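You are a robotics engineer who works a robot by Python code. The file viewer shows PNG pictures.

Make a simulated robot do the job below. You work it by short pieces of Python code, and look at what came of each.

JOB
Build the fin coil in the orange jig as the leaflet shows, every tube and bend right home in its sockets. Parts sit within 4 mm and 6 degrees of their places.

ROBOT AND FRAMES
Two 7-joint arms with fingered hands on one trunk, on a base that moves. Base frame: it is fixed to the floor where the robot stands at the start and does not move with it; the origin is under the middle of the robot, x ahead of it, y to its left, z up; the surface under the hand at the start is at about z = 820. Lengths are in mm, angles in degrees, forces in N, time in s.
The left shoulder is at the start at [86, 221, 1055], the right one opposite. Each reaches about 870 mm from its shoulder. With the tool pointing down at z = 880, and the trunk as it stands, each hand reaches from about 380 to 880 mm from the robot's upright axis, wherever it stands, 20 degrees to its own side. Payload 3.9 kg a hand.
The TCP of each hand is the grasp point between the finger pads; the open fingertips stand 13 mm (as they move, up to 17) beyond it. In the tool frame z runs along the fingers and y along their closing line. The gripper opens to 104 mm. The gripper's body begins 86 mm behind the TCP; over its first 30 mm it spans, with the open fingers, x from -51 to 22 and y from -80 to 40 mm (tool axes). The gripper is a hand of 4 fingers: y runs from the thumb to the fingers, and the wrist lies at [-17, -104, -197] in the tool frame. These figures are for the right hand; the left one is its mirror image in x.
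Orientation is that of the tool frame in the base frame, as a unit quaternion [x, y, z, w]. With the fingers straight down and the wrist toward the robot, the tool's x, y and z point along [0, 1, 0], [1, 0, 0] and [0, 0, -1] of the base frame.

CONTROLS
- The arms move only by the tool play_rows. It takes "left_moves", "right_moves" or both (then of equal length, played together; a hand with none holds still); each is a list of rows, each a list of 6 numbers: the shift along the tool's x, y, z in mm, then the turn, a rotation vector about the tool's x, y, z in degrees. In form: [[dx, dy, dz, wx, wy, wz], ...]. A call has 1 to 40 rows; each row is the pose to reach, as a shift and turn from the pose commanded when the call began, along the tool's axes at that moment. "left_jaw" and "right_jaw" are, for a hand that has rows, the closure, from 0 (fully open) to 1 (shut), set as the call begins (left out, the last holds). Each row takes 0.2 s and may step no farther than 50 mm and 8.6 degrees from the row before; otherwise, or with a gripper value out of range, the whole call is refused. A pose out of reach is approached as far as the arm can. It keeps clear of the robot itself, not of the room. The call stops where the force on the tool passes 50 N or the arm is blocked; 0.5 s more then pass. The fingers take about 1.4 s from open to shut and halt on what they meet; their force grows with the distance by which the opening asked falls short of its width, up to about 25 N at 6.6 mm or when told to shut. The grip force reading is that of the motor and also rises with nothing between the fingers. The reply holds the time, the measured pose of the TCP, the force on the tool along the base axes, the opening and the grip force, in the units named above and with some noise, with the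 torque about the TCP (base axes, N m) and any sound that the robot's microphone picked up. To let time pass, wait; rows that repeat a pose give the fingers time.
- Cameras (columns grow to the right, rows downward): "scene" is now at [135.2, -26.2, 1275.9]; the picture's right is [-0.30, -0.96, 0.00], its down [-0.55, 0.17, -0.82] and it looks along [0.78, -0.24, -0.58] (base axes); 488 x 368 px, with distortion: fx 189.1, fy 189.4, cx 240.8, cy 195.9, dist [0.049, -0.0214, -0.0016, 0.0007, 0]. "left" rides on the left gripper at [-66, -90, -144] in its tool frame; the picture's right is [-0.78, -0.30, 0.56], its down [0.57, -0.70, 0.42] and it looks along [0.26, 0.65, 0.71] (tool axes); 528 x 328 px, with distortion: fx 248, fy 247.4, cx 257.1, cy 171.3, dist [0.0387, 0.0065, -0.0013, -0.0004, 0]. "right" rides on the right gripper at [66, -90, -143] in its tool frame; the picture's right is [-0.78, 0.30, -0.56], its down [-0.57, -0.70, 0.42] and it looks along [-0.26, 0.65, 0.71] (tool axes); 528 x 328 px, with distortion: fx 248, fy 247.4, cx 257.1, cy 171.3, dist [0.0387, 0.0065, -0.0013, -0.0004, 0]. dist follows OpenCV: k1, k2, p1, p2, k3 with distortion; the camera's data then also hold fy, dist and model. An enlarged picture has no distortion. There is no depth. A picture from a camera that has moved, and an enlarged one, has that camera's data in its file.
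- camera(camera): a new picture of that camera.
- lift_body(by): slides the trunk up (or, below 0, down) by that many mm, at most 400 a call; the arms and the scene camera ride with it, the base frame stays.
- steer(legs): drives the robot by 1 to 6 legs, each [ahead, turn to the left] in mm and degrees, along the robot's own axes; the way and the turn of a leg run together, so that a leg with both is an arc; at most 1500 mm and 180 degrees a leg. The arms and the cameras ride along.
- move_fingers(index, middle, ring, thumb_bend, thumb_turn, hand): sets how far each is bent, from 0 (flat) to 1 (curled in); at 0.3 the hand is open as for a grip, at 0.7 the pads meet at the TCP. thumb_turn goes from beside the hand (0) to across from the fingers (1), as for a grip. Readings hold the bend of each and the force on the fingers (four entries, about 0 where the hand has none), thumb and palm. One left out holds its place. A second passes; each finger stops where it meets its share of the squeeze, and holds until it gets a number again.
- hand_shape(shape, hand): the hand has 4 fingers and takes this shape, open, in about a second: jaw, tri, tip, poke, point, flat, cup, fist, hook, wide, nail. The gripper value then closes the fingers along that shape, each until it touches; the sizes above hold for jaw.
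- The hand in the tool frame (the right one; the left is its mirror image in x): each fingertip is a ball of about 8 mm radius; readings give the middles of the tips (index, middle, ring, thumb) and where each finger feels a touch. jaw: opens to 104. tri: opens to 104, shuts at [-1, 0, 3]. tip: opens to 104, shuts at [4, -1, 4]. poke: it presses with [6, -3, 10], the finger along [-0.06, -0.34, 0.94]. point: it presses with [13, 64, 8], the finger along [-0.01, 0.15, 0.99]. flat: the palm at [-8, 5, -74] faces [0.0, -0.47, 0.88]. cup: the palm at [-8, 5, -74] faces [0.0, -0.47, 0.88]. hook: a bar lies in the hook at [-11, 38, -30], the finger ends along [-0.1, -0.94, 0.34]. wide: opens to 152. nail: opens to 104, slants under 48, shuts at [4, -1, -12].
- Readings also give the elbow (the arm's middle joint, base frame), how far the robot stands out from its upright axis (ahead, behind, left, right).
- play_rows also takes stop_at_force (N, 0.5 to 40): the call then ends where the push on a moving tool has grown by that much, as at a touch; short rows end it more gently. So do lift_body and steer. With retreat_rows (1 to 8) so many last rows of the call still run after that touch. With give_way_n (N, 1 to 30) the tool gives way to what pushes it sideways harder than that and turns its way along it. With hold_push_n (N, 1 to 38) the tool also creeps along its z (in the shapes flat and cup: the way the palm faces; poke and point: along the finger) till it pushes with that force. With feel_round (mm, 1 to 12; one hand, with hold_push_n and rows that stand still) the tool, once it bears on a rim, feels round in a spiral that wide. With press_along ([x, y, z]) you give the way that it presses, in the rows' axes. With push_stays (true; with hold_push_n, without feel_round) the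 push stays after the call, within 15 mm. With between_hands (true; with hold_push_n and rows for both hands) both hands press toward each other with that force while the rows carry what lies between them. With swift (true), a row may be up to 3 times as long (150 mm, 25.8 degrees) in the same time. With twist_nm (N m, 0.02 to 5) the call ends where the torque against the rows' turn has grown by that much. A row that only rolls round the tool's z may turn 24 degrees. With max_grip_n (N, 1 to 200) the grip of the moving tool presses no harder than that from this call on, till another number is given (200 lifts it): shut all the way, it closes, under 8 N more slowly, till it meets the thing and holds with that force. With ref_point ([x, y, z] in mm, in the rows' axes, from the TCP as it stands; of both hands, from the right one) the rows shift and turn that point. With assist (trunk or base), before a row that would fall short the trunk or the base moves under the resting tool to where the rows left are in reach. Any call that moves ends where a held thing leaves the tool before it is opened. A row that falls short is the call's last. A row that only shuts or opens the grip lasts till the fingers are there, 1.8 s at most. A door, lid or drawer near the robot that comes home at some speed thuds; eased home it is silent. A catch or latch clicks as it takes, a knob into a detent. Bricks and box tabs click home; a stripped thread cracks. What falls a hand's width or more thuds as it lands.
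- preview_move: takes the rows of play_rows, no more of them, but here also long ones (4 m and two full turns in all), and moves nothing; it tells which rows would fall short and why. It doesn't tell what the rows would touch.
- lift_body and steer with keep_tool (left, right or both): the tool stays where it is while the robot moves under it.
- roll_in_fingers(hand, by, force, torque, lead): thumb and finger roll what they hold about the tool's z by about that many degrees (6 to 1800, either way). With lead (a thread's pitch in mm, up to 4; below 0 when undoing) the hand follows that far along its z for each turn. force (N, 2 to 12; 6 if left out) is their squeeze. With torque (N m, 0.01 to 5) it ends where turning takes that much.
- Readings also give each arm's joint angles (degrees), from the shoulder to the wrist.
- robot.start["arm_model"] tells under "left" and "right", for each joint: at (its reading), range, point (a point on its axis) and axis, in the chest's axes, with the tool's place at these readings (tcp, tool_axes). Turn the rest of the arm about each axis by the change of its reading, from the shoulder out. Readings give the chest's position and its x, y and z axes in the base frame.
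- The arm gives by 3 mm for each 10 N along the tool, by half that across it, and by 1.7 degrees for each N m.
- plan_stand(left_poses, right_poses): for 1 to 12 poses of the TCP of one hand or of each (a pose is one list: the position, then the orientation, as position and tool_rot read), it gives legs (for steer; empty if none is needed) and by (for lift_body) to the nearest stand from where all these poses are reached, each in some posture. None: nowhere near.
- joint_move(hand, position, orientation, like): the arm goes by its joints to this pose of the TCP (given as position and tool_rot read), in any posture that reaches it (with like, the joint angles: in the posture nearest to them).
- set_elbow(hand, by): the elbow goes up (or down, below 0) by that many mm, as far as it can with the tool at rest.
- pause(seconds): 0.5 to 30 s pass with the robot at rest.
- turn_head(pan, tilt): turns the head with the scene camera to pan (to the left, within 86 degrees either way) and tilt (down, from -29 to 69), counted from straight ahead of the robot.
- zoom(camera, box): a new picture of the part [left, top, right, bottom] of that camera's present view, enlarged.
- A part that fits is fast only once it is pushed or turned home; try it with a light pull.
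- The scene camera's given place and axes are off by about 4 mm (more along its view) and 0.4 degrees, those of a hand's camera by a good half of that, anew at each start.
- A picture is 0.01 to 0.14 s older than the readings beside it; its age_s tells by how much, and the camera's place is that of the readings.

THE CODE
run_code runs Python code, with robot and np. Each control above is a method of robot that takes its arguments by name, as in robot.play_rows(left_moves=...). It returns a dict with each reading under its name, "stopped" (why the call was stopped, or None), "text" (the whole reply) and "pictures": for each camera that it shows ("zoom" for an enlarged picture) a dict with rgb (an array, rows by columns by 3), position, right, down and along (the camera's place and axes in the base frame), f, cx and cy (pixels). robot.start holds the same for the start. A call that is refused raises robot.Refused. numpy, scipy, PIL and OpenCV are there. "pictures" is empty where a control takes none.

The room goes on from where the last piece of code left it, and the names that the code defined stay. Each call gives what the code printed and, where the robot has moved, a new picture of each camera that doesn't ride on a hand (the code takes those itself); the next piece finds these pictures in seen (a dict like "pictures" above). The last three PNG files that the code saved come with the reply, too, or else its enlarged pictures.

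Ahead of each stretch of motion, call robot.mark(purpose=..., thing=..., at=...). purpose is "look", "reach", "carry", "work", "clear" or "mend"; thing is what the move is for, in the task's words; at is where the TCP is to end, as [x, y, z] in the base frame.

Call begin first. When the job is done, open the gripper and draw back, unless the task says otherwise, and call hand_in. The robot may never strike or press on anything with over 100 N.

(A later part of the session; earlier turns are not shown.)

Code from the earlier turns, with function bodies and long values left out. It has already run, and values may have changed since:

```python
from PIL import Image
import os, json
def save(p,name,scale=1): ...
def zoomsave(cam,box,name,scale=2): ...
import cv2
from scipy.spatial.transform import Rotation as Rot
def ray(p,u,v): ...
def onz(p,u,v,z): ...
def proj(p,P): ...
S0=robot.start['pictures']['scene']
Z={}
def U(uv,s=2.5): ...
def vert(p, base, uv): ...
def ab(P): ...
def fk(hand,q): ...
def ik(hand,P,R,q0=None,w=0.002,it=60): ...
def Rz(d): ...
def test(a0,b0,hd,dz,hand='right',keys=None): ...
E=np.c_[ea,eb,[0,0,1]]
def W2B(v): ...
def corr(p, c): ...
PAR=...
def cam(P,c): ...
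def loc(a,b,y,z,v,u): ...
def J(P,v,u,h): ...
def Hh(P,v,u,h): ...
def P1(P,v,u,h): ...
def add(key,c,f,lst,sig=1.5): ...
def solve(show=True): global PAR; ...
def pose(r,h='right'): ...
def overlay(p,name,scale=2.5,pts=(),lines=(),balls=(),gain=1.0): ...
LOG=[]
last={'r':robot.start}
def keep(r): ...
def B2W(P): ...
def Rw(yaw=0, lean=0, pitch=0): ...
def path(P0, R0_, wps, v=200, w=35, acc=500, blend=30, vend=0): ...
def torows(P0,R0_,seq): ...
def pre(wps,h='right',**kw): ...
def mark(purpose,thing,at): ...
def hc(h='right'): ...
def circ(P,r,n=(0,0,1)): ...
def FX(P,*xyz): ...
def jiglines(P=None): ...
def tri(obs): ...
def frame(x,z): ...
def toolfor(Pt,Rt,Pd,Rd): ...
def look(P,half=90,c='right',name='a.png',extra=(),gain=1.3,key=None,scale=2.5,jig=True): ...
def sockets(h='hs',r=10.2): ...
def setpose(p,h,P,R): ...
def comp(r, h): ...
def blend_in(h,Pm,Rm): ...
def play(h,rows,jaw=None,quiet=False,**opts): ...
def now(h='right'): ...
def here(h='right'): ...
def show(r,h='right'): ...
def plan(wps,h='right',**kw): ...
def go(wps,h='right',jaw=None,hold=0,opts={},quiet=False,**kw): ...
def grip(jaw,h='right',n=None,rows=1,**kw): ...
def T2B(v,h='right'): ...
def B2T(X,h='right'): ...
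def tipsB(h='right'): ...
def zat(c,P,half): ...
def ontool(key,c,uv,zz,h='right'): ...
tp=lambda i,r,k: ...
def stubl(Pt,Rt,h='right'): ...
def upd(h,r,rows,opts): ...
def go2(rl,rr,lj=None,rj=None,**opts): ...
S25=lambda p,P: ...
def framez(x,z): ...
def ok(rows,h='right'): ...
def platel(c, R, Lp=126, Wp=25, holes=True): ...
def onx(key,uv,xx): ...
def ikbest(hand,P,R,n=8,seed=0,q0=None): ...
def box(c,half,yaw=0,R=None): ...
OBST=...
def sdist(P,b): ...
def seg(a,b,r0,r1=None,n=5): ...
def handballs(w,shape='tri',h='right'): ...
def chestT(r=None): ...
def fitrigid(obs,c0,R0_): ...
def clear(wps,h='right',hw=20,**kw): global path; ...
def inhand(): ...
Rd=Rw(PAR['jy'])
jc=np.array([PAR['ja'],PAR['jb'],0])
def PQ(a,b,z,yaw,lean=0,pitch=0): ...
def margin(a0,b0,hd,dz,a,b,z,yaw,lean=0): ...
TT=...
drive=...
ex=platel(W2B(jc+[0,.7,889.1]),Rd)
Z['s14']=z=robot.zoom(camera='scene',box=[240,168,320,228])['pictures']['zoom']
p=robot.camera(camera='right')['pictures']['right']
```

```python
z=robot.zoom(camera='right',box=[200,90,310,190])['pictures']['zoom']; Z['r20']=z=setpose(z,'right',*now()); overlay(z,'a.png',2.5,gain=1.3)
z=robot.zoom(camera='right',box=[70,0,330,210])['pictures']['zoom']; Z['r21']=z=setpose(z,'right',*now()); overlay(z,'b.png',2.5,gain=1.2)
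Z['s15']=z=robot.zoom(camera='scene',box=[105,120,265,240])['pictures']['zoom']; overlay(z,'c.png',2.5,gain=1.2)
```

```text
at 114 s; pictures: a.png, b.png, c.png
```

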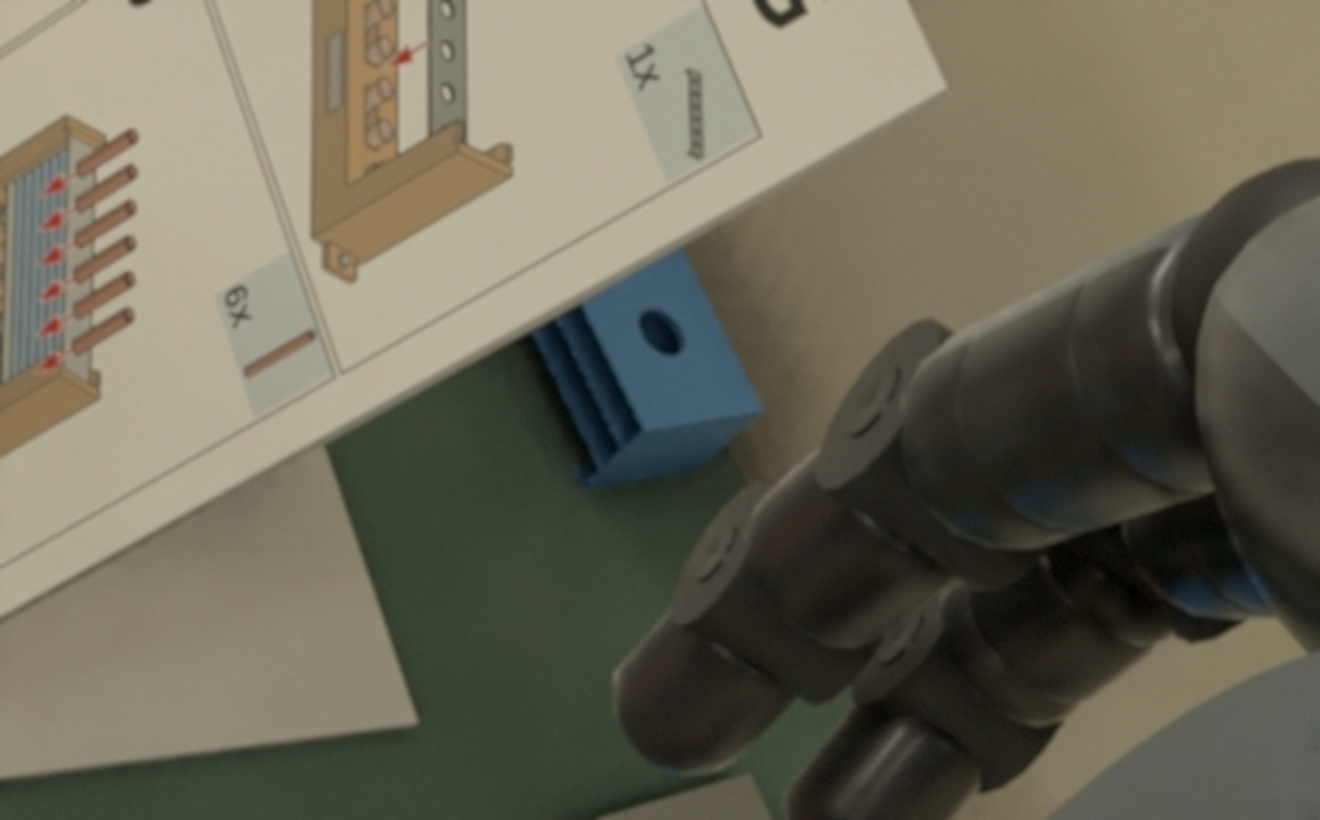

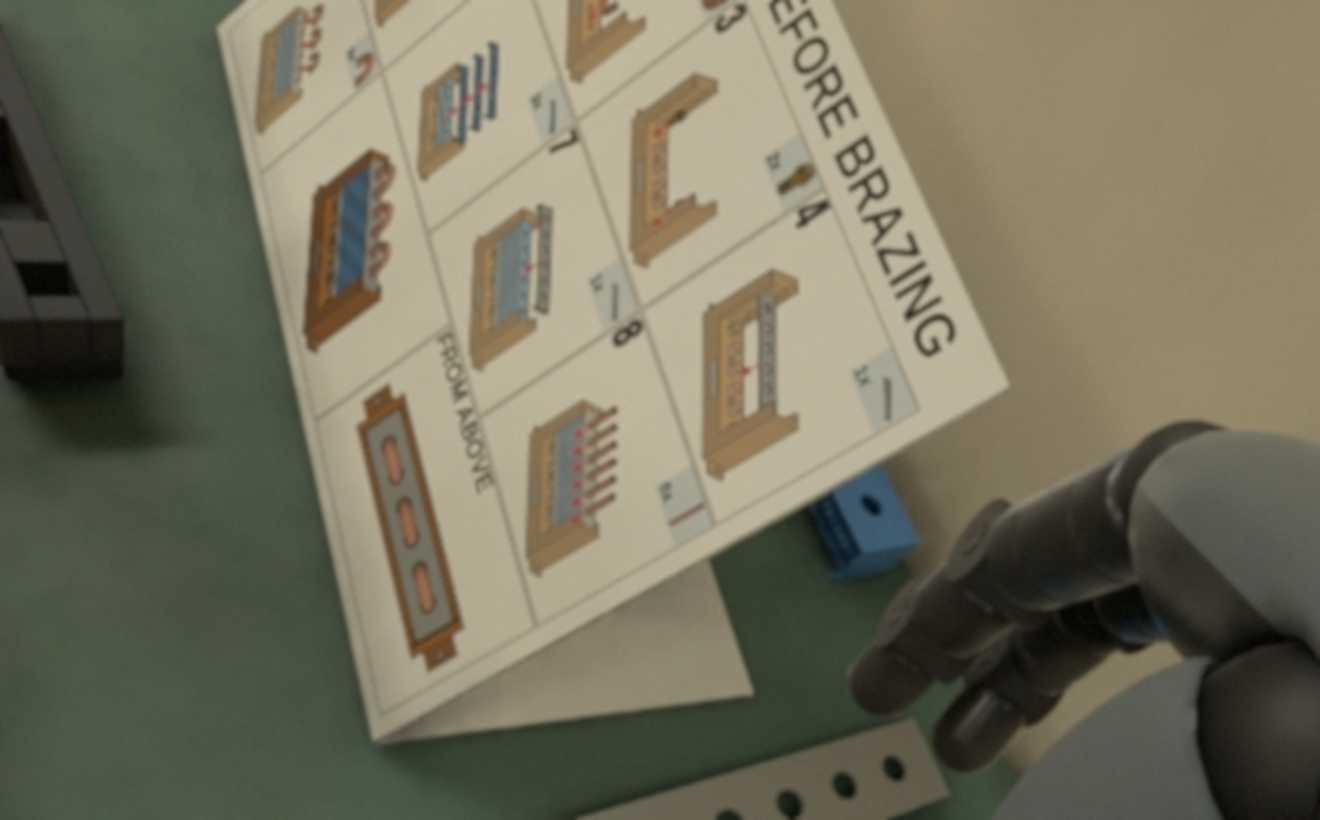

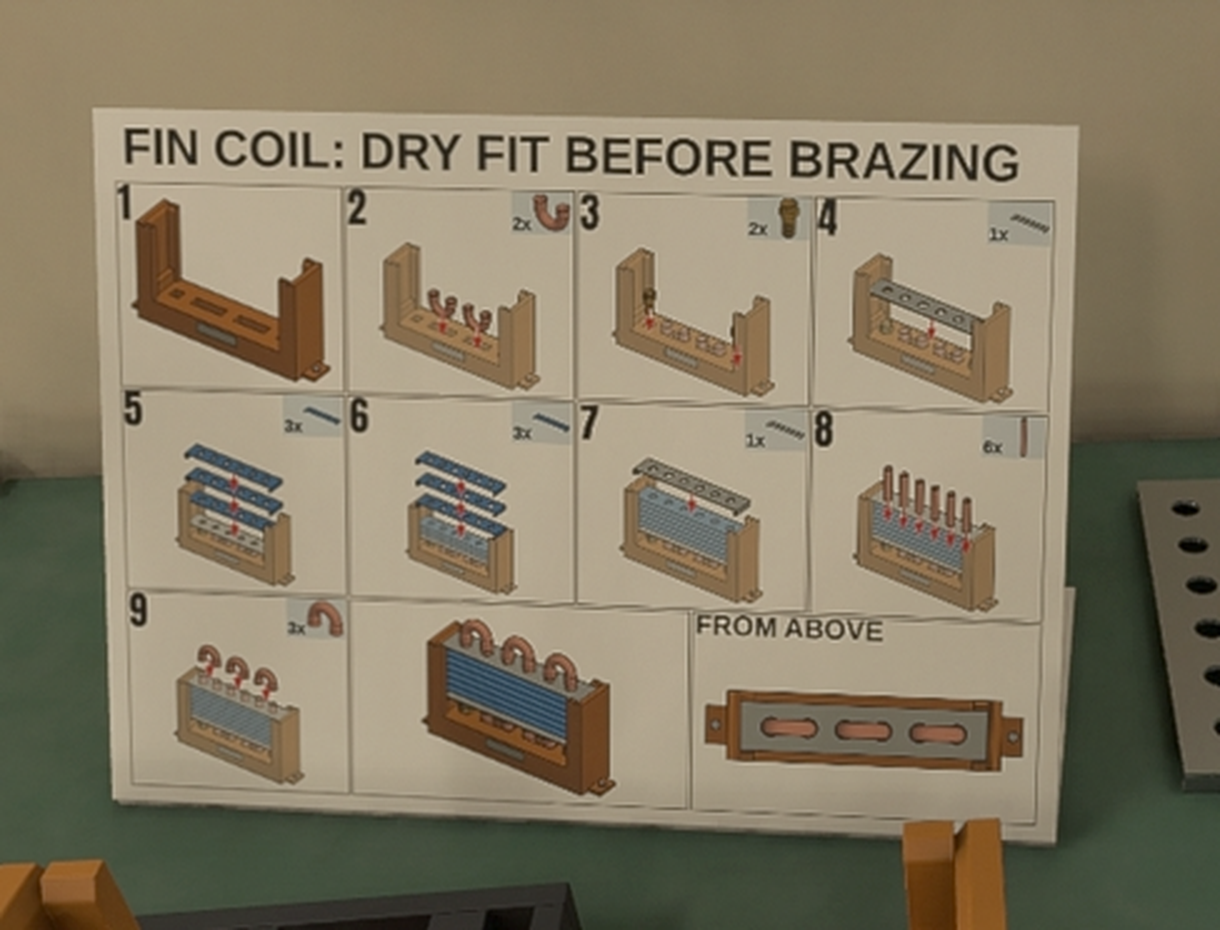

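```python
pr=corr(Z['r20'],cam(PAR,'right'))
for uv,zz in (((640,431),855.5),((762,410),855.5),((582,305),855.5),((681,250),855.5),((661,332),855.5),((588,490),820.8),((695,470),820.8),((417,724),822),((327,443),822),((727,452),820.8),((750,487),820.8)): print(uv,B2W(onz(pr,*U(uv),zz)))
X,e_=tri([('r20','right',(948,89)),('s15','scene',(1079,127)),]); print('TR',B2W(X),e_)
X,e_=tri([('r21','right',(217,29)),('s15','scene',(113,797))]); print('BL',B2W(X),e_)
X,e_=tri([('r21','right',(374,740)),('s15','scene',(1056,840))]); print('BR',B2W(X),e_)
X,e_=tri([('leaf','scene',(116,124)),('s15','scene',(93,108))]); print('TL',B2W(X),e_)
pc=corr(Z['s14'],cam(PAR,'scene'))
print('table back',B2W(onz(pc,*U((85,151)),820.8)),B2W(onz(pc,*U((832,124)),820.8)),B2W(onz(pc,*U((1219,765)),820.8)))
FIN=[]
for u1,u2 in zip([(831,517),(770,444),(715,376),(663,313),(616,254),(571,199)],[(954,649),(904,547),(859,454),(818,368),(779,289),(744,216)]):
    X,e_=tri([('fins','scene',u1),('s14','scene',u2)]); FIN.append(B2W(X)); print('fin',B2W(X),round(e_,2),B2W(onz(pc,*U(u2),855.5)))
for u1,u2 in zip([(344,572),(306,498),(270,430),(238,367),(208,308),(180,252)],[(407,714),(386,612),(366,519),(348,433),(331,353),(316,279)]):
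    X,e_=tri([('fins','scene',u1),('s14','scene',u2)]); print('pl2',B2W(X),round(e_,2),B2W(onz(pc,*U(u2),832.2)))
```

```text
(640, 431) [1023.09 -179.57  855.5 ]
(762, 410) [1074.79 -179.99  855.5 ]
(582, 305) [1025.1  -136.67  855.5 ]
(681, 250) [1075.5  -121.75  855.5 ]
(661, 332) [1050.22 -148.95  855.5 ]
(588, 490) [1026.68 -180.49  820.8 ]
(695, 470) [1072.46 -181.13  820.8 ]
(417, 724) [ 931.59 -236.66  822.  ]
(327, 443) [ 944.17 -151.59  822.  ]
(727, 452) [1089.64 -177.24  820.8 ]
(750, 487) [1091.81 -190.76  820.8 ]
TR [ 890.52 -229.65 1084.63] 0.45516307300578746
BL [795.9  204.42 825.12] 2.3213768748368153
BR [ 740.89 -210.73  827.55] 0.7671037354100825
TL [ 945.15  186.7  1085.25] 0.07071237303635441
table back [1091.22 -246.03  820.8 ] [1092.08 -485.69  820.8 ] [ 786.02 -486.21  820.8 ]
fin [ 790.35 -417.49  856.49] 0.34 [ 791.11 -418.18  855.5 ]
fin [ 829.24 -418.51  855.81] 0.36 [ 829.17 -418.79  855.5 ]
fin [ 866.98 -419.18  855.97] 0.37 [ 867.11 -419.54  855.5 ]
fin [ 906.55 -420.65  855.05] 0.39 [ 905.34 -420.46  855.5 ]
fin [ 942.93 -420.62  856.1 ] 0.24 [ 943.5  -421.02  855.5 ]
fin [ 981.72 -421.71  855.71] 0.25 [ 981.65 -421.86  855.5 ]
pl2 [ 804.06 -296.65  832.21] 0.22 [ 803.79 -296.74  832.2 ]
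pl2 [ 842.15 -298.13  832.21] 0.37 [ 841.66 -298.27  832.2 ]
pl2 [ 880.47 -299.5   831.86] 0.48 [ 879.35 -299.57  832.2 ]
pl2 [ 918.15 -300.95  831.95] 0.4 [ 917.21 -301.01  832.2 ]
pl2 [ 955.87 -302.33  832.15] 0.26 [ 955.39 -302.39  832.2 ]
pl2 [ 993.67 -303.83  832.42] 0.29 [ 993.55 -303.98  832.2 ]
at 114 s; pictures: none, as the robot has not moved
```

```python
print([ (i,list(x['pictures'])) for i,x in enumerate(LOG) if x.get('pictures')][-4:])
Sb=corr(robot.camera(camera='scene')['pictures']['scene'],cam(PAR,'scene'))
views={'S0':corr(S0,cam(PAR,'scene')),'now':Sb,'crate':corr(Z['crate'],cam(PAR,'scene')),'fins':corr(Z['fins'],cam(PAR,'scene')),'s14':corr(Z['s14'],cam(PAR,'scene')),'r21':corr(Z['r21'],cam(PAR,'right')),'left':corr(Z['left'],cam(PAR,'scene'))}
def warp(p,a,bs,zs):
    Bb,Zz=np.meshgrid(bs,zs); Pw=np.stack([np.full_like(Bb,a),Bb,Zz],-1).reshape(-1,3)@E.T
    uv=proj(p,Pw).reshape(len(zs),len(bs),2).astype(np.float32); g=p['rgb'].astype(np.float32).mean(2)
    return cv2.remap(g,uv[...,0],uv[...,1],cv2.INTER_LINEAR,borderValue=np.nan)
ims=[]
bs=np.arange(-200,-700,-1.); zs=np.arange(1100,780,-1.)
for k in ('fins','s14','now','r21'):
    w_=warp(views[k],1100.,bs,zs); w_=np.nan_to_num(w_,nan=0); ims.append(np.clip((w_-60)*2.2,0,255))
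Image.fromarray(np.vstack([np.hstack(ims[:2]),np.hstack(ims[2:])]).astype(np.uint8)).save('a.png')
```

```text
[]
at 114 s; pictures: a.png
```

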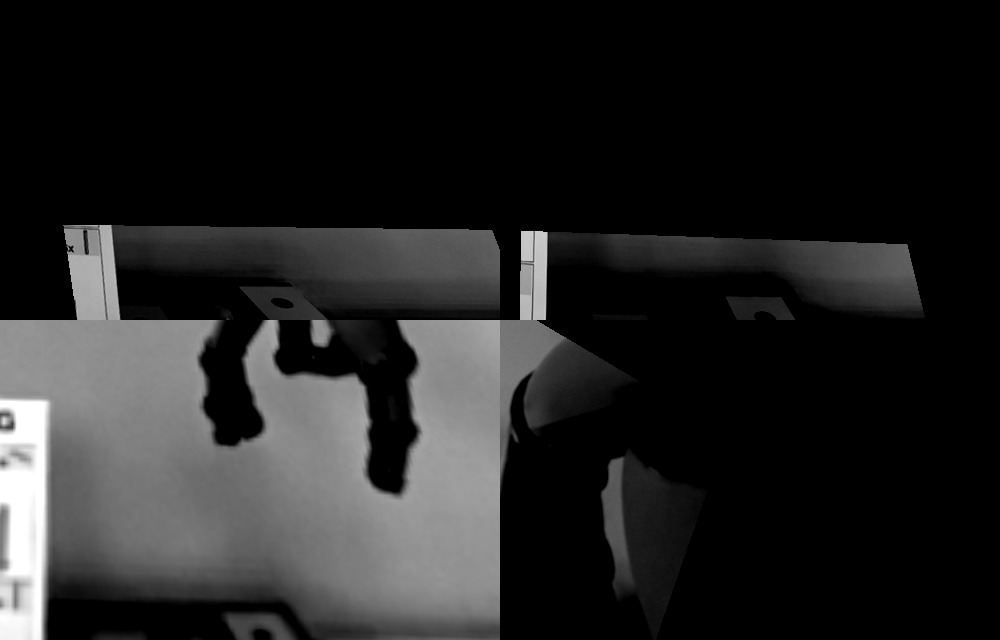

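```python
import glob
fs=sorted(glob.glob('*.png'),key=os.path.getmtime); sc=[f for f in fs if 'scene' in f]; print(sc[-12:])
for f in sc[-12:]:
    im=Image.open(f); print(f,im.size,{k:str(v)[:230] for k,v in im.info.items()})
```

```text
[]
at 114 s; pictures: none, as the robot has not moved
```

```python
print(os.getcwd(), len(os.listdir('.')), sorted(os.listdir('.'))[:8], sorted(os.listdir('.'))[-12:])
```

```text
/workdir/runs/start0 12 ['.link', '.mark', '.new', '.shown', 'L.png', 'R.png', 'a.png', 'b.png'] ['.link', '.mark', '.new', '.shown', 'L.png', 'R.png', 'a.png', 'b.png', 'c.png', 'now.json', 'pics', 'printed.txt']
at 114 s; pictures: none, as the robot has not moved
```

```python
fs=sorted(glob.glob('pics/*.png')); sc=[f for f in fs if 'scene' in f]; print(len(fs),sc[-14:])
for f in sc[-14:]:
    im=Image.open(f); print(f,im.size,{k:str(v)[:200] for k,v in im.info.items()})
```

```text
226 ['pics/246_scene.png', 'pics/252_scene.png', 'pics/254_scene.png', 'pics/260_scene.png', 'pics/262_scene.png', 'pics/263_scene.png', 'pics/265_scene.png', 'pics/270_scene.png', 'pics/271_scene.png', 'pics/275_scene.png', 'pics/281_scene.png', 'pics/285_scene.png', 'pics/286_scene.png', 'pics/293_scene.png']
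pics/246_scene.png (488, 368) {}
pics/252_scene.png (488, 368) {}
pics/254_scene.png (488, 368) {}
pics/260_scene.png (488, 368) {}
pics/262_scene.png (488, 368) {}
pics/263_scene.png (488, 368) {}
pics/265_scene.png (488, 368) {}
pics/270_scene.png (488, 368) {}
pics/271_scene.png (488, 368) {}
pics/275_scene.png (488, 368) {}
pics/281_scene.png (488, 368) {}
pics/285_scene.png (488, 368) {}
pics/286_scene.png (488, 368) {}
pics/293_scene.png (488, 368) {}
at 114 s; pictures: none, as the robot has not moved
```

```python
rs=[x for x in LOG if x['stopped'] and 'scanner' in x['stopped']][-1]
c1,R1=chestT(rs); c0,R0c=chestT(); D=R1@R0c.T
Sm=dict(Sb); Sm['position']=c1+D@(Sb['position']-c0)
for k in ('right','down','along'): Sm[k]=D@Sb[k]
Sm['rgb']=np.array(Image.open('pics/275_scene.png').convert('RGB'))
g=Sm['rgb'].astype(float).mean(2)
# corner line: darkest/steepest column per row
pts=[]
for y in range(5,135,10):
    x0=int(157+(y/145)*25); row=g[y-2:y+3,x0-7:x0+8].mean(0); k=np.argmin(row); k=min(max(k,1),13)
    dx=0.5*(row[k-1]-row[k+1])/(row[k-1]-2*row[k]+row[k+1]+1e-9); o,d=ray(Sm,x0-7+k+dx,y); d=B2W(d); pts.append(np.degrees(np.arctan2(d[1],d[0])))
print(np.round(pts,2),B2W(Sm['position']))
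fl=[]
for x in range(275,470,20):
    y0=int(244+(x-270)*0.295); col=g[y0-6:y0+10,x-1:x+2].mean(1); k=np.argmax(np.diff(col)); fl.append(B2W(onz(Sm,x,y0-6+k+.5,0))[:2])
print(np.array(fl).T)
Image.fromarray(np.clip(255*(Sm['rgb'][:330,120:488]/255.)**.7,0,255).astype(np.uint8)).resize((368*3,330*3),Image.LANCZOS).save('a.png')
```

```text
[-51.66 -51.52 -51.87 -52.03 -51.72 -51.76 -51.87 -51.07 -51.71 -50.81 -48.97 -51.69 -48.59] [ 203.57 -292.   1278.29]
[[  351.28   184.46    19.92  -124.48  -261.41  -391.11  -506.04  -635.44  -745.07  -833.57]
 [-1438.57 -1459.88 -1398.37 -1335.43 -1419.74 -1429.42 -1394.17 -1455.31 -1444.87 -1385.19]]
at 114 s; pictures: a.png
```

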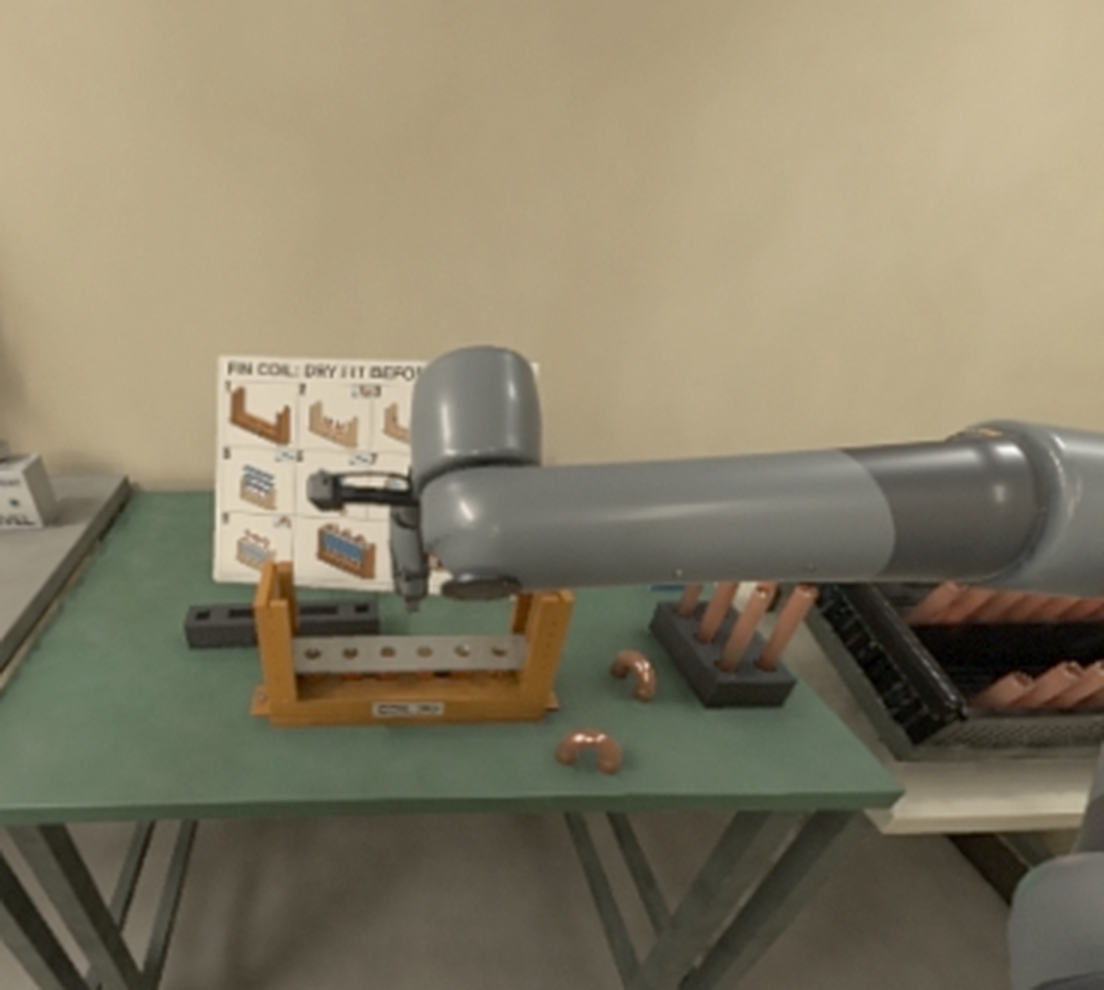

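```python
Sm['rgb']=np.array(Image.open('pics/281_scene.png').convert('RGB'))
g=Sm['rgb'].astype(float).mean(2); pts=[]
for y in range(5,135,10):
    x0=int(157+(y/145)*25); row=g[y-1:y+2,x0-7:x0+8].mean(0); k=np.argmin(row); k=min(max(k,1),13)
    dx=0.5*(row[k-1]-row[k+1])/(row[k-1]-2*row[k]+row[k+1]+1e-9); o,d=ray(Sm,x0-7+k+dx,y); d=B2W(d); pts.append(np.degrees(np.arctan2(d[1],d[0])))
print(np.round(pts,2),B2W(Sm['position']))
fl=[]
for x in range(275,470,20):
    y0=int(244+(x-270)*0.295); col=g[y0-6:y0+10,x-1:x+2].mean(1); k=np.argmax(np.diff(col)); fl.append(B2W(onz(Sm,x,y0-6+k+.5,0))[:2])
print(np.array(fl).T)
Image.fromarray(np.clip(255*(Sm['rgb'][80:330,140:488]/255.)**.7,0,255).astype(np.uint8)).resize((348*3,250*3),Image.LANCZOS).save('a.png')
```

```text
[-50.39 -50.41 -50.39 -50.4  -50.38 -50.37 -50.35 -50.37 -50.35 -50.36 -50.38 -50.42 -50.43] [ 203.57 -292.   1278.29]
[[  335.89   171.66    18.5   -124.59  -258.09  -383.76  -502.68  -613.91  -722.46  -828.08]
 [-1374.82 -1376.84 -1378.92 -1371.67 -1373.81 -1375.64 -1377.06 -1369.68 -1370.01 -1369.38]]
at 114 s; pictures: a.png
```

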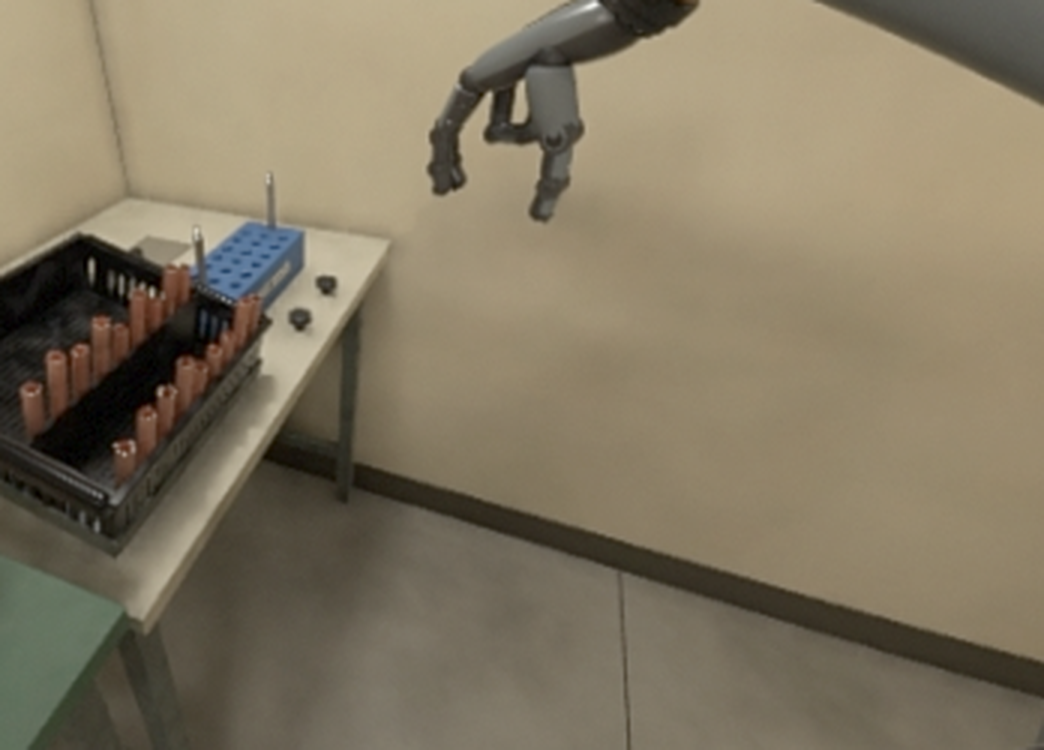

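```python
Z['s16']=z=robot.zoom(camera='scene',box=[325,175,488,310])['pictures']['zoom']; overlay(z,'a.png',2.5,gain=1.7)
Z['s17']=z=robot.zoom(camera='scene',box=[232,200,362,335])['pictures']['zoom']; overlay(z,'b.png',2.5,gain=1.2)
```

```text
at 114 s; pictures: a.png, b.png
```

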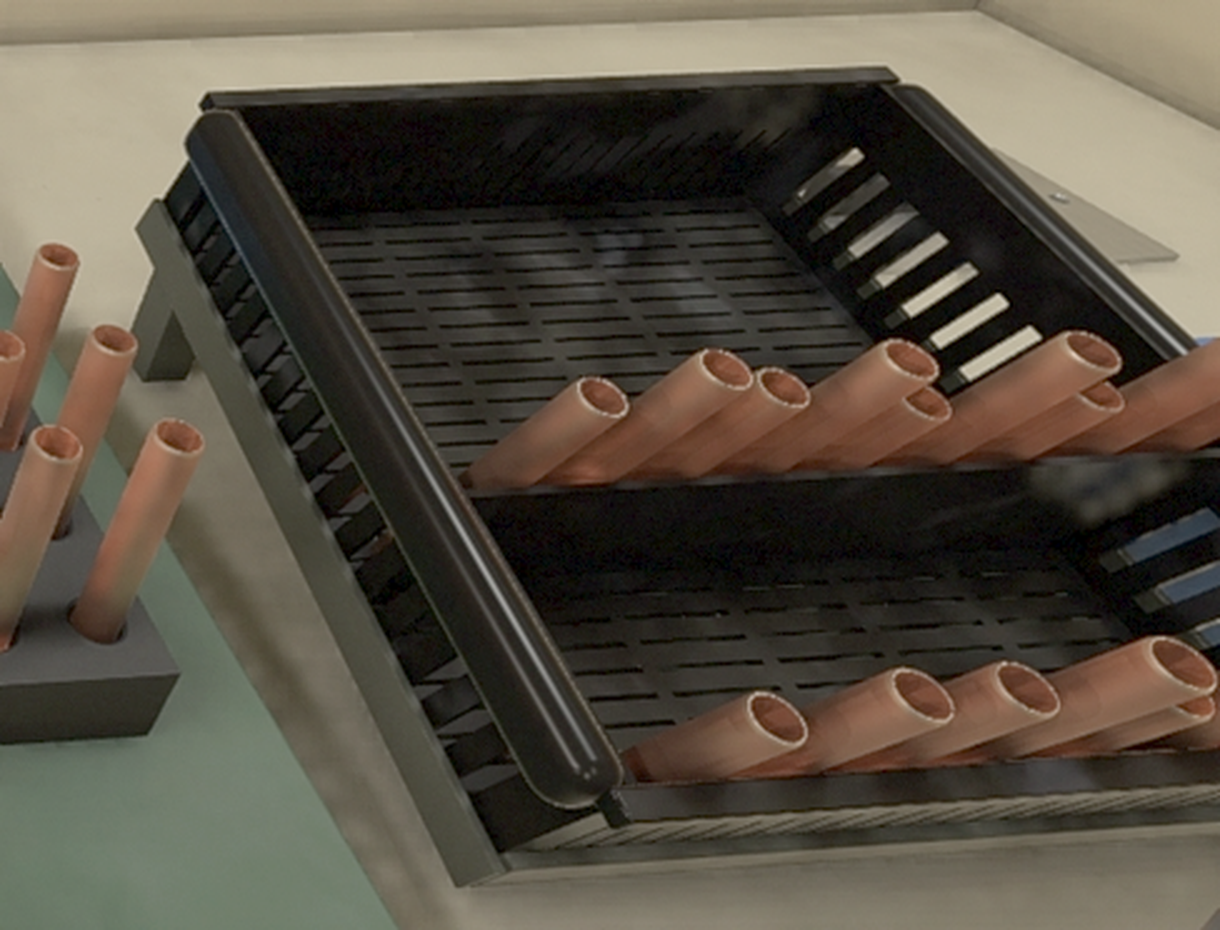

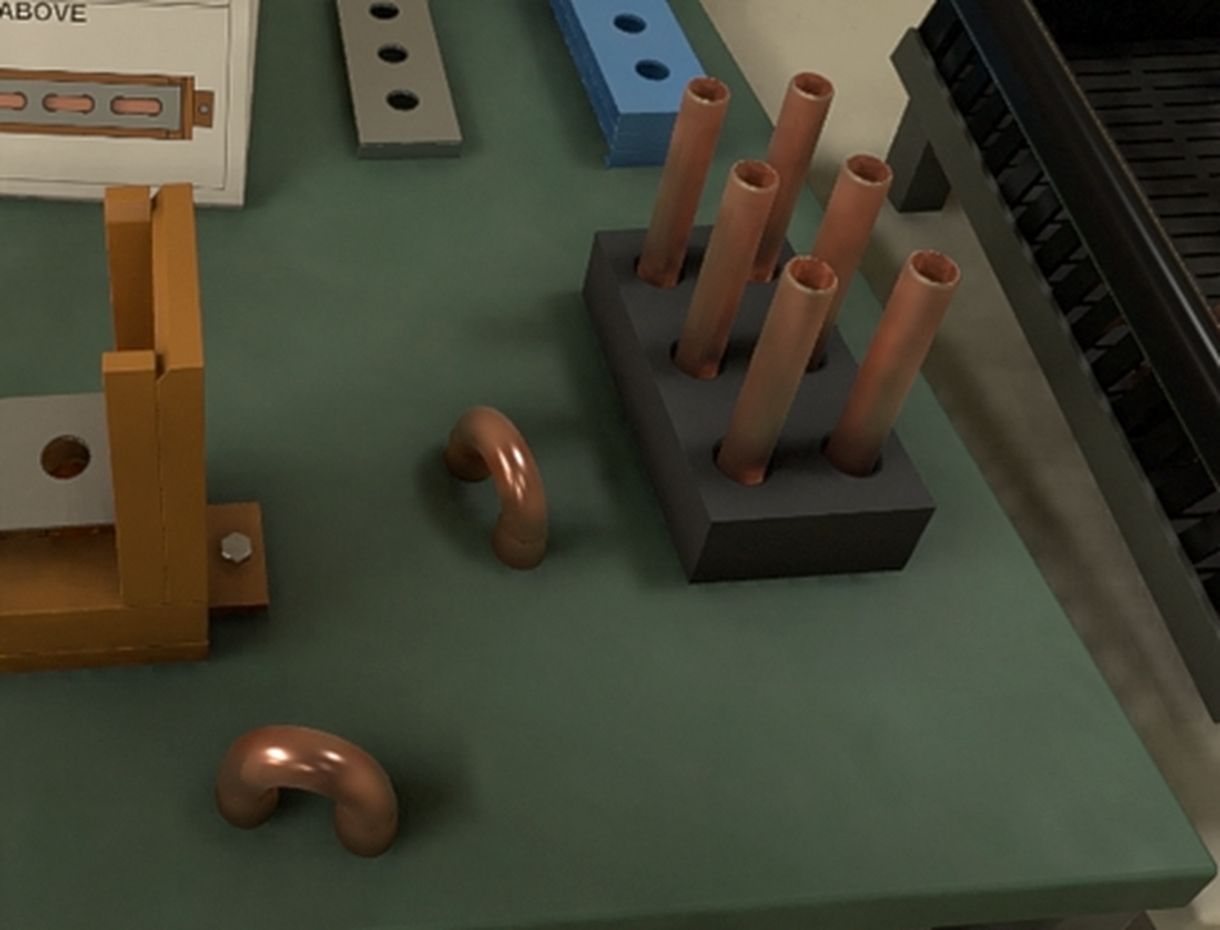

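```python
for n_,a_,b_ in (('far-left',(407,158),(208,94)),('near-left',(745,603),(618,808)),('tube',(735,339),(602,398))):
    X,e_=tri([('crate','scene',a_),('s16','scene',b_)]); print(n_,B2W(X),round(e_,1))
TUB=[]
for a_,b_ in zip([(596,117),(699,217),(816,330),(758,114),(871,215),(999,328)],[(707,91),(755,175),(812,274),(813,86),(868,170),(935,268)]):
    X,e_=tri([('rack','scene',a_),('s17','scene',b_)]); TUB.append(B2W(X)); print('tube',B2W(X),round(e_,2))
OBST['crate']=box((640,-790,880),(190,250,70))
up_l=np.array([149.5,-18.3,258.5]); hl_=np.linalg.norm(up_l); up_l/=hl_; e_l=np.array([54.8,415.5,0]); e_l/=np.linalg.norm(e_l); n_l=np.cross(e_l,up_l)
OBST['leaflet']=box(np.array([769,-3,825])+up_l*hl_/2,(3,210,hl_/2+1),R=np.c_[n_l,e_l,up_l])
OBST['wall']=box((1161,0,1000),(50,1500,1000)); OBST['plate2']=box((898.7,-300.3,826.5),(126,25,5.8),-2.2); OBST['bend3']=box((961,-361,843),(30,10,23),-10)
OBST['tubes']=box((610,-397,890),(54,29,68))
F1=np.array([886.3,-420.0,855.5]); yF=90-1.12
Rg=Rw(yF,0,-1.0); tg=np.array([F1[0],F1[1],833.6])
wps=[((850,-410,1040),Rw(80)),(tg+[0,0,130],Rg),(tg+[0,0,38],Rg)]
kw=dict(v=170,acc=250,blend=50)
clear(wps+[(tg,Rg)],hw=41,skip=('finstack',),lim=15,**kw)
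```

```text
far-left [ 768.37 -533.21  953.75] 0.2
near-left [ 481.52 -531.3   881.87] 0.6
tube [ 579.75 -568.69  953.36] 0.0
tube [ 658.52 -374.98  957.47] 0.29
tube [ 613.91 -375.36  957.57] 0.2
tube [ 569.13 -375.75  957.78] 0.23
tube [ 659.04 -415.39  957.28] 0.45
tube [ 613.62 -415.05  957.64] 0.21
tube [ 569.3  -415.89  957.42] 0.29
16 rows; near: {('table', 'thumb'): (1.3, 15), ('table', 'index'): (1.7, 15), ('table', 'middle'): (1.7, 15)} | end q [ 71.  63. -64.  46. 127. -83. -80.]
at 114 s; pictures: scene
```

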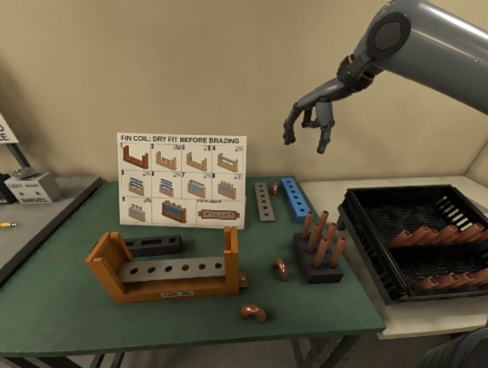

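```python
mark('reach','first three fins',tg)
r=go(wps,jaw=0.37,**kw)
def stackl(c,yaw,n=3):
    R=Rw(yaw); Ls=platel(W2B(c),R)
    for k in range(1,n): Ls+=platel(W2B(np.array(c)-[0,0,11.57*k]),R,holes=False)
    return Ls
z=look(T2B((50,0,25)),170,key='r22',extra=stackl(F1,yF),jig=False)
p=robot.camera(camera='right')['pictures']['right']; overlay(p,'b.png',2,gain=1.3)
```

```text
t 117.1 stop None | est [ 886.5  -419.52  871.26] meas [ 886.1  -418.74  870.3 ] rot [ -0.8    0.88 -88.88] | F [ 0.25 -0.14  0.9 ] T [ 0.03 -0.02  0.04] | w 66.4 ff [0.1, 0.1, 0.0, 0.0, 0.0, 0.1]
   tips [[9.9, 40.0, 4.0], [-11.1, 40.2, 4.2], [-29.6, -6.8, -54.2], [0.1, -40.7, 2.6]] touch None q [74.5, 64.4, -63.3, 46.5, 126.4, -86.2, -77.8] elbow [ 548.84 -516.02 1076.4 ] chest z 1049.7
   >> stops so far: 1
at 117 s; pictures: scene, a.png, b.png
```

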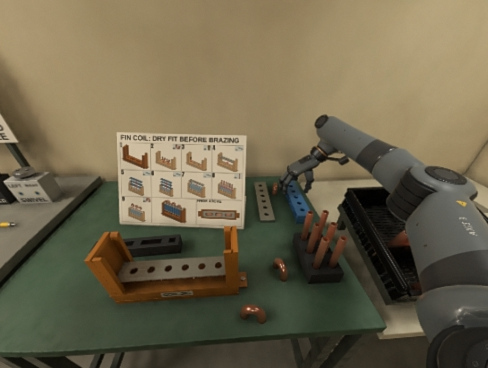

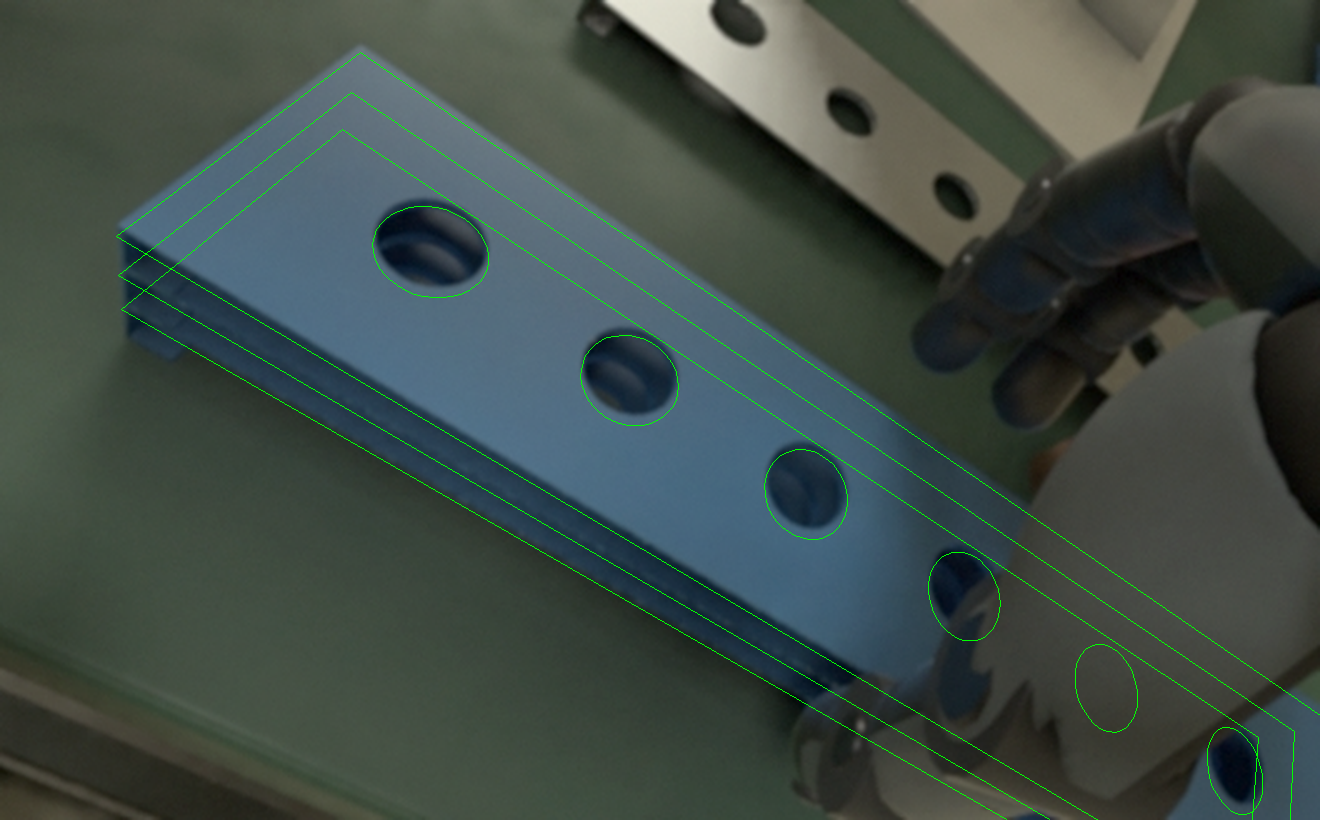

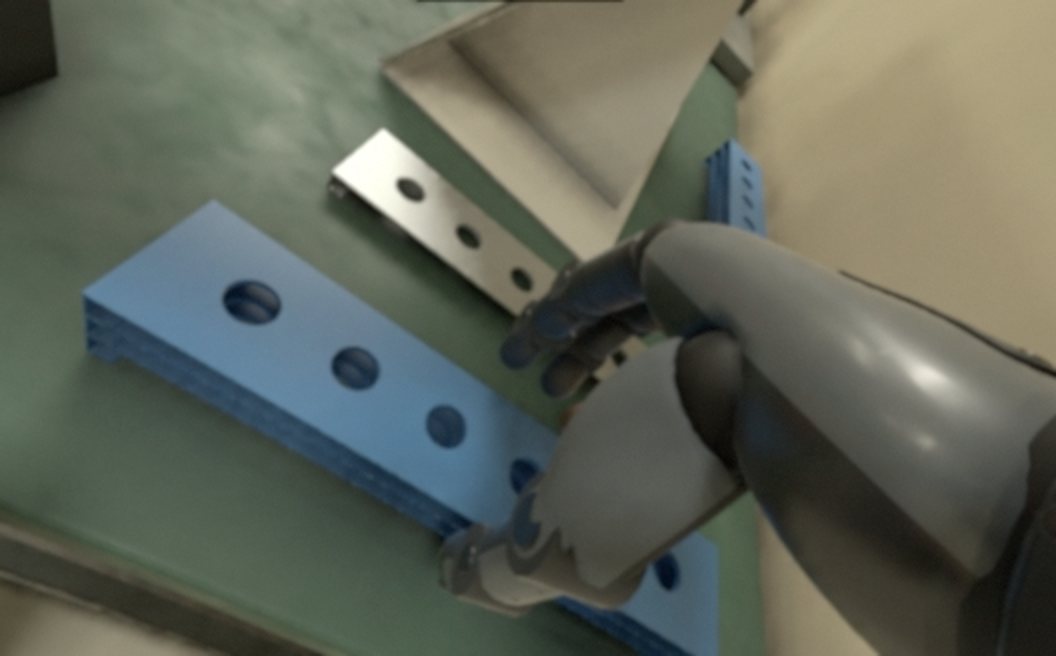

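```python
Z['s18']=z=zat('scene',W2B([880,-420,865]),28); overlay(corr(z,cam(PAR,'scene')),'a.png',lines=stackl(F1,yF),balls=[(t,7.3) for t in tipsB()],gain=1.7)
obs=[('r22','right',uv,pt) for uv,pt in (((360,44),(126,25,0)),((117,226),(126,-25,0)),((431,243),(95,0,0)),((630,370),(57,0,0)),((807,485),(19,0,0)),((1235,763),(-95,0,0)))]
cs,Rs=fitrigid(obs,W2B(F1),Rw(yF)); print(B2W(cs)-F1,Rot.from_matrix(Rw(yF).T@Rs).as_rotvec(degrees=True))
pr=corr(Z['r22'],cam(PAR,'right'))
for _,_,uv,pt in obs: print(B2W(onz(pr,*U(uv),855.5))-B2W(W2B(F1)+Rw(yF)@np.array(pt,float)))
```

```text
rms px 0.46943178914004813
[-1.02  1.19  0.47] [-0.39 -0.19  0.06]
[-1.09  1.51  0.  ]
[-0.97  1.32  0.  ]
[-1.08  1.19  0.  ]
[-1.06  1.53  0.  ]
[-0.75  1.51  0.  ]
[-0.26  1.47  0.  ]
at 117 s; pictures: a.png
```

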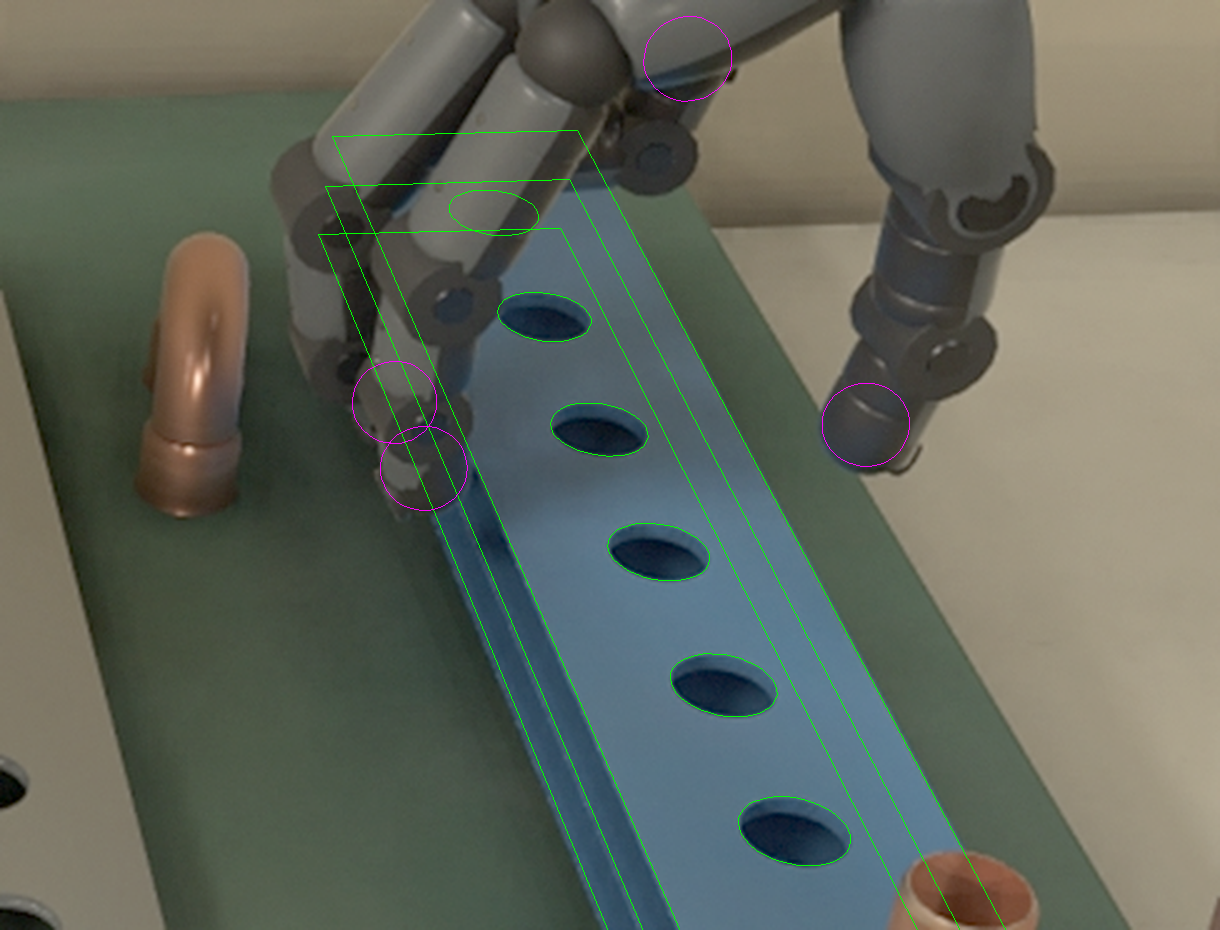

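```python
F1e=F1+[-1.0,1.1,0.3]
tg=np.array([F1e[0]+(-0.5),F1e[1]+0.5,833.7]); Rg=Rw(yF,0,-1.0)
mark('reach','first three fins',tg)
r=go([(tg+[0,0,20],Rg),(tg,Rg)],v=40,blend=0,opts=dict(stop_at_force=3))
if r['stopped'] is None or here()[2]<835.5:
    r=grip(0.56,n=6,rows=3)
    look(T2B((50,0,5)),170,key='r23',extra=stackl(F1e,yF),jig=False)
    Z['s19']=z=zat('scene',W2B([880,-420,850]),24); overlay(corr(z,cam(PAR,'scene')),'b.png',2,lines=stackl(F1,yF),balls=[(t,7.3) for t in tipsB()],gain=1.7)
```

```text
t 119.0 stop None | est [ 884.72 -419.22  833.5 ] meas [ 884.88 -419.6   833.4 ] rot [ -0.81   0.89 -88.85] | F [-0.33 -0.3   0.4 ] T [-0.05  0.05  0.  ] | w 66.4 ff [0.0, 0.0, 0.0, 0.0, 0.8, 0.1]
   tips [[9.9, 40.0, 4.0], [-11.1, 40.2, 4.2], [-29.6, -6.8, -54.2], [0.1, -40.7, 2.6]] touch [None, None, None, [4.2, -48.1, 12.0]] q [70.7, 63.2, -62.6, 46.7, 125.9, -83.4, -79.7] elbow [ 551.03 -515.3  1061.8 ] chest z 1049.7
   >> stops so far: 1
t 120.9 stop None | est [ 884.62 -419.52  833.58] meas [ 884.78 -419.21  833.8 ] rot [ -0.81   0.93 -88.84] | F [ 0.05 -0.12  0.63] T [-0.03  0.    0.03] | w 45.2 ff [1.3, 1.3, 0.0, 0.1, 2.9, 0.0]
   tips [[9.9, 29.8, 4.1], [-11.0, 30.7, 3.6], [-30.1, -6.5, -61.2], [-0.6, -34.0, 3.2]] touch [[9.9, 23.8, 4.0], [-10.9, 23.0, 4.8], None, [1.4, -27.4, 4.7]] q [70.7, 63.2, -62.6, 46.8, 125.9, -83.4, -79.6] elbow [ 551.03 -515.3  1061.8 ] chest z 1049.7
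   >> stops so far: 1
at 121 s; pictures: scene, a.png, b.png
```

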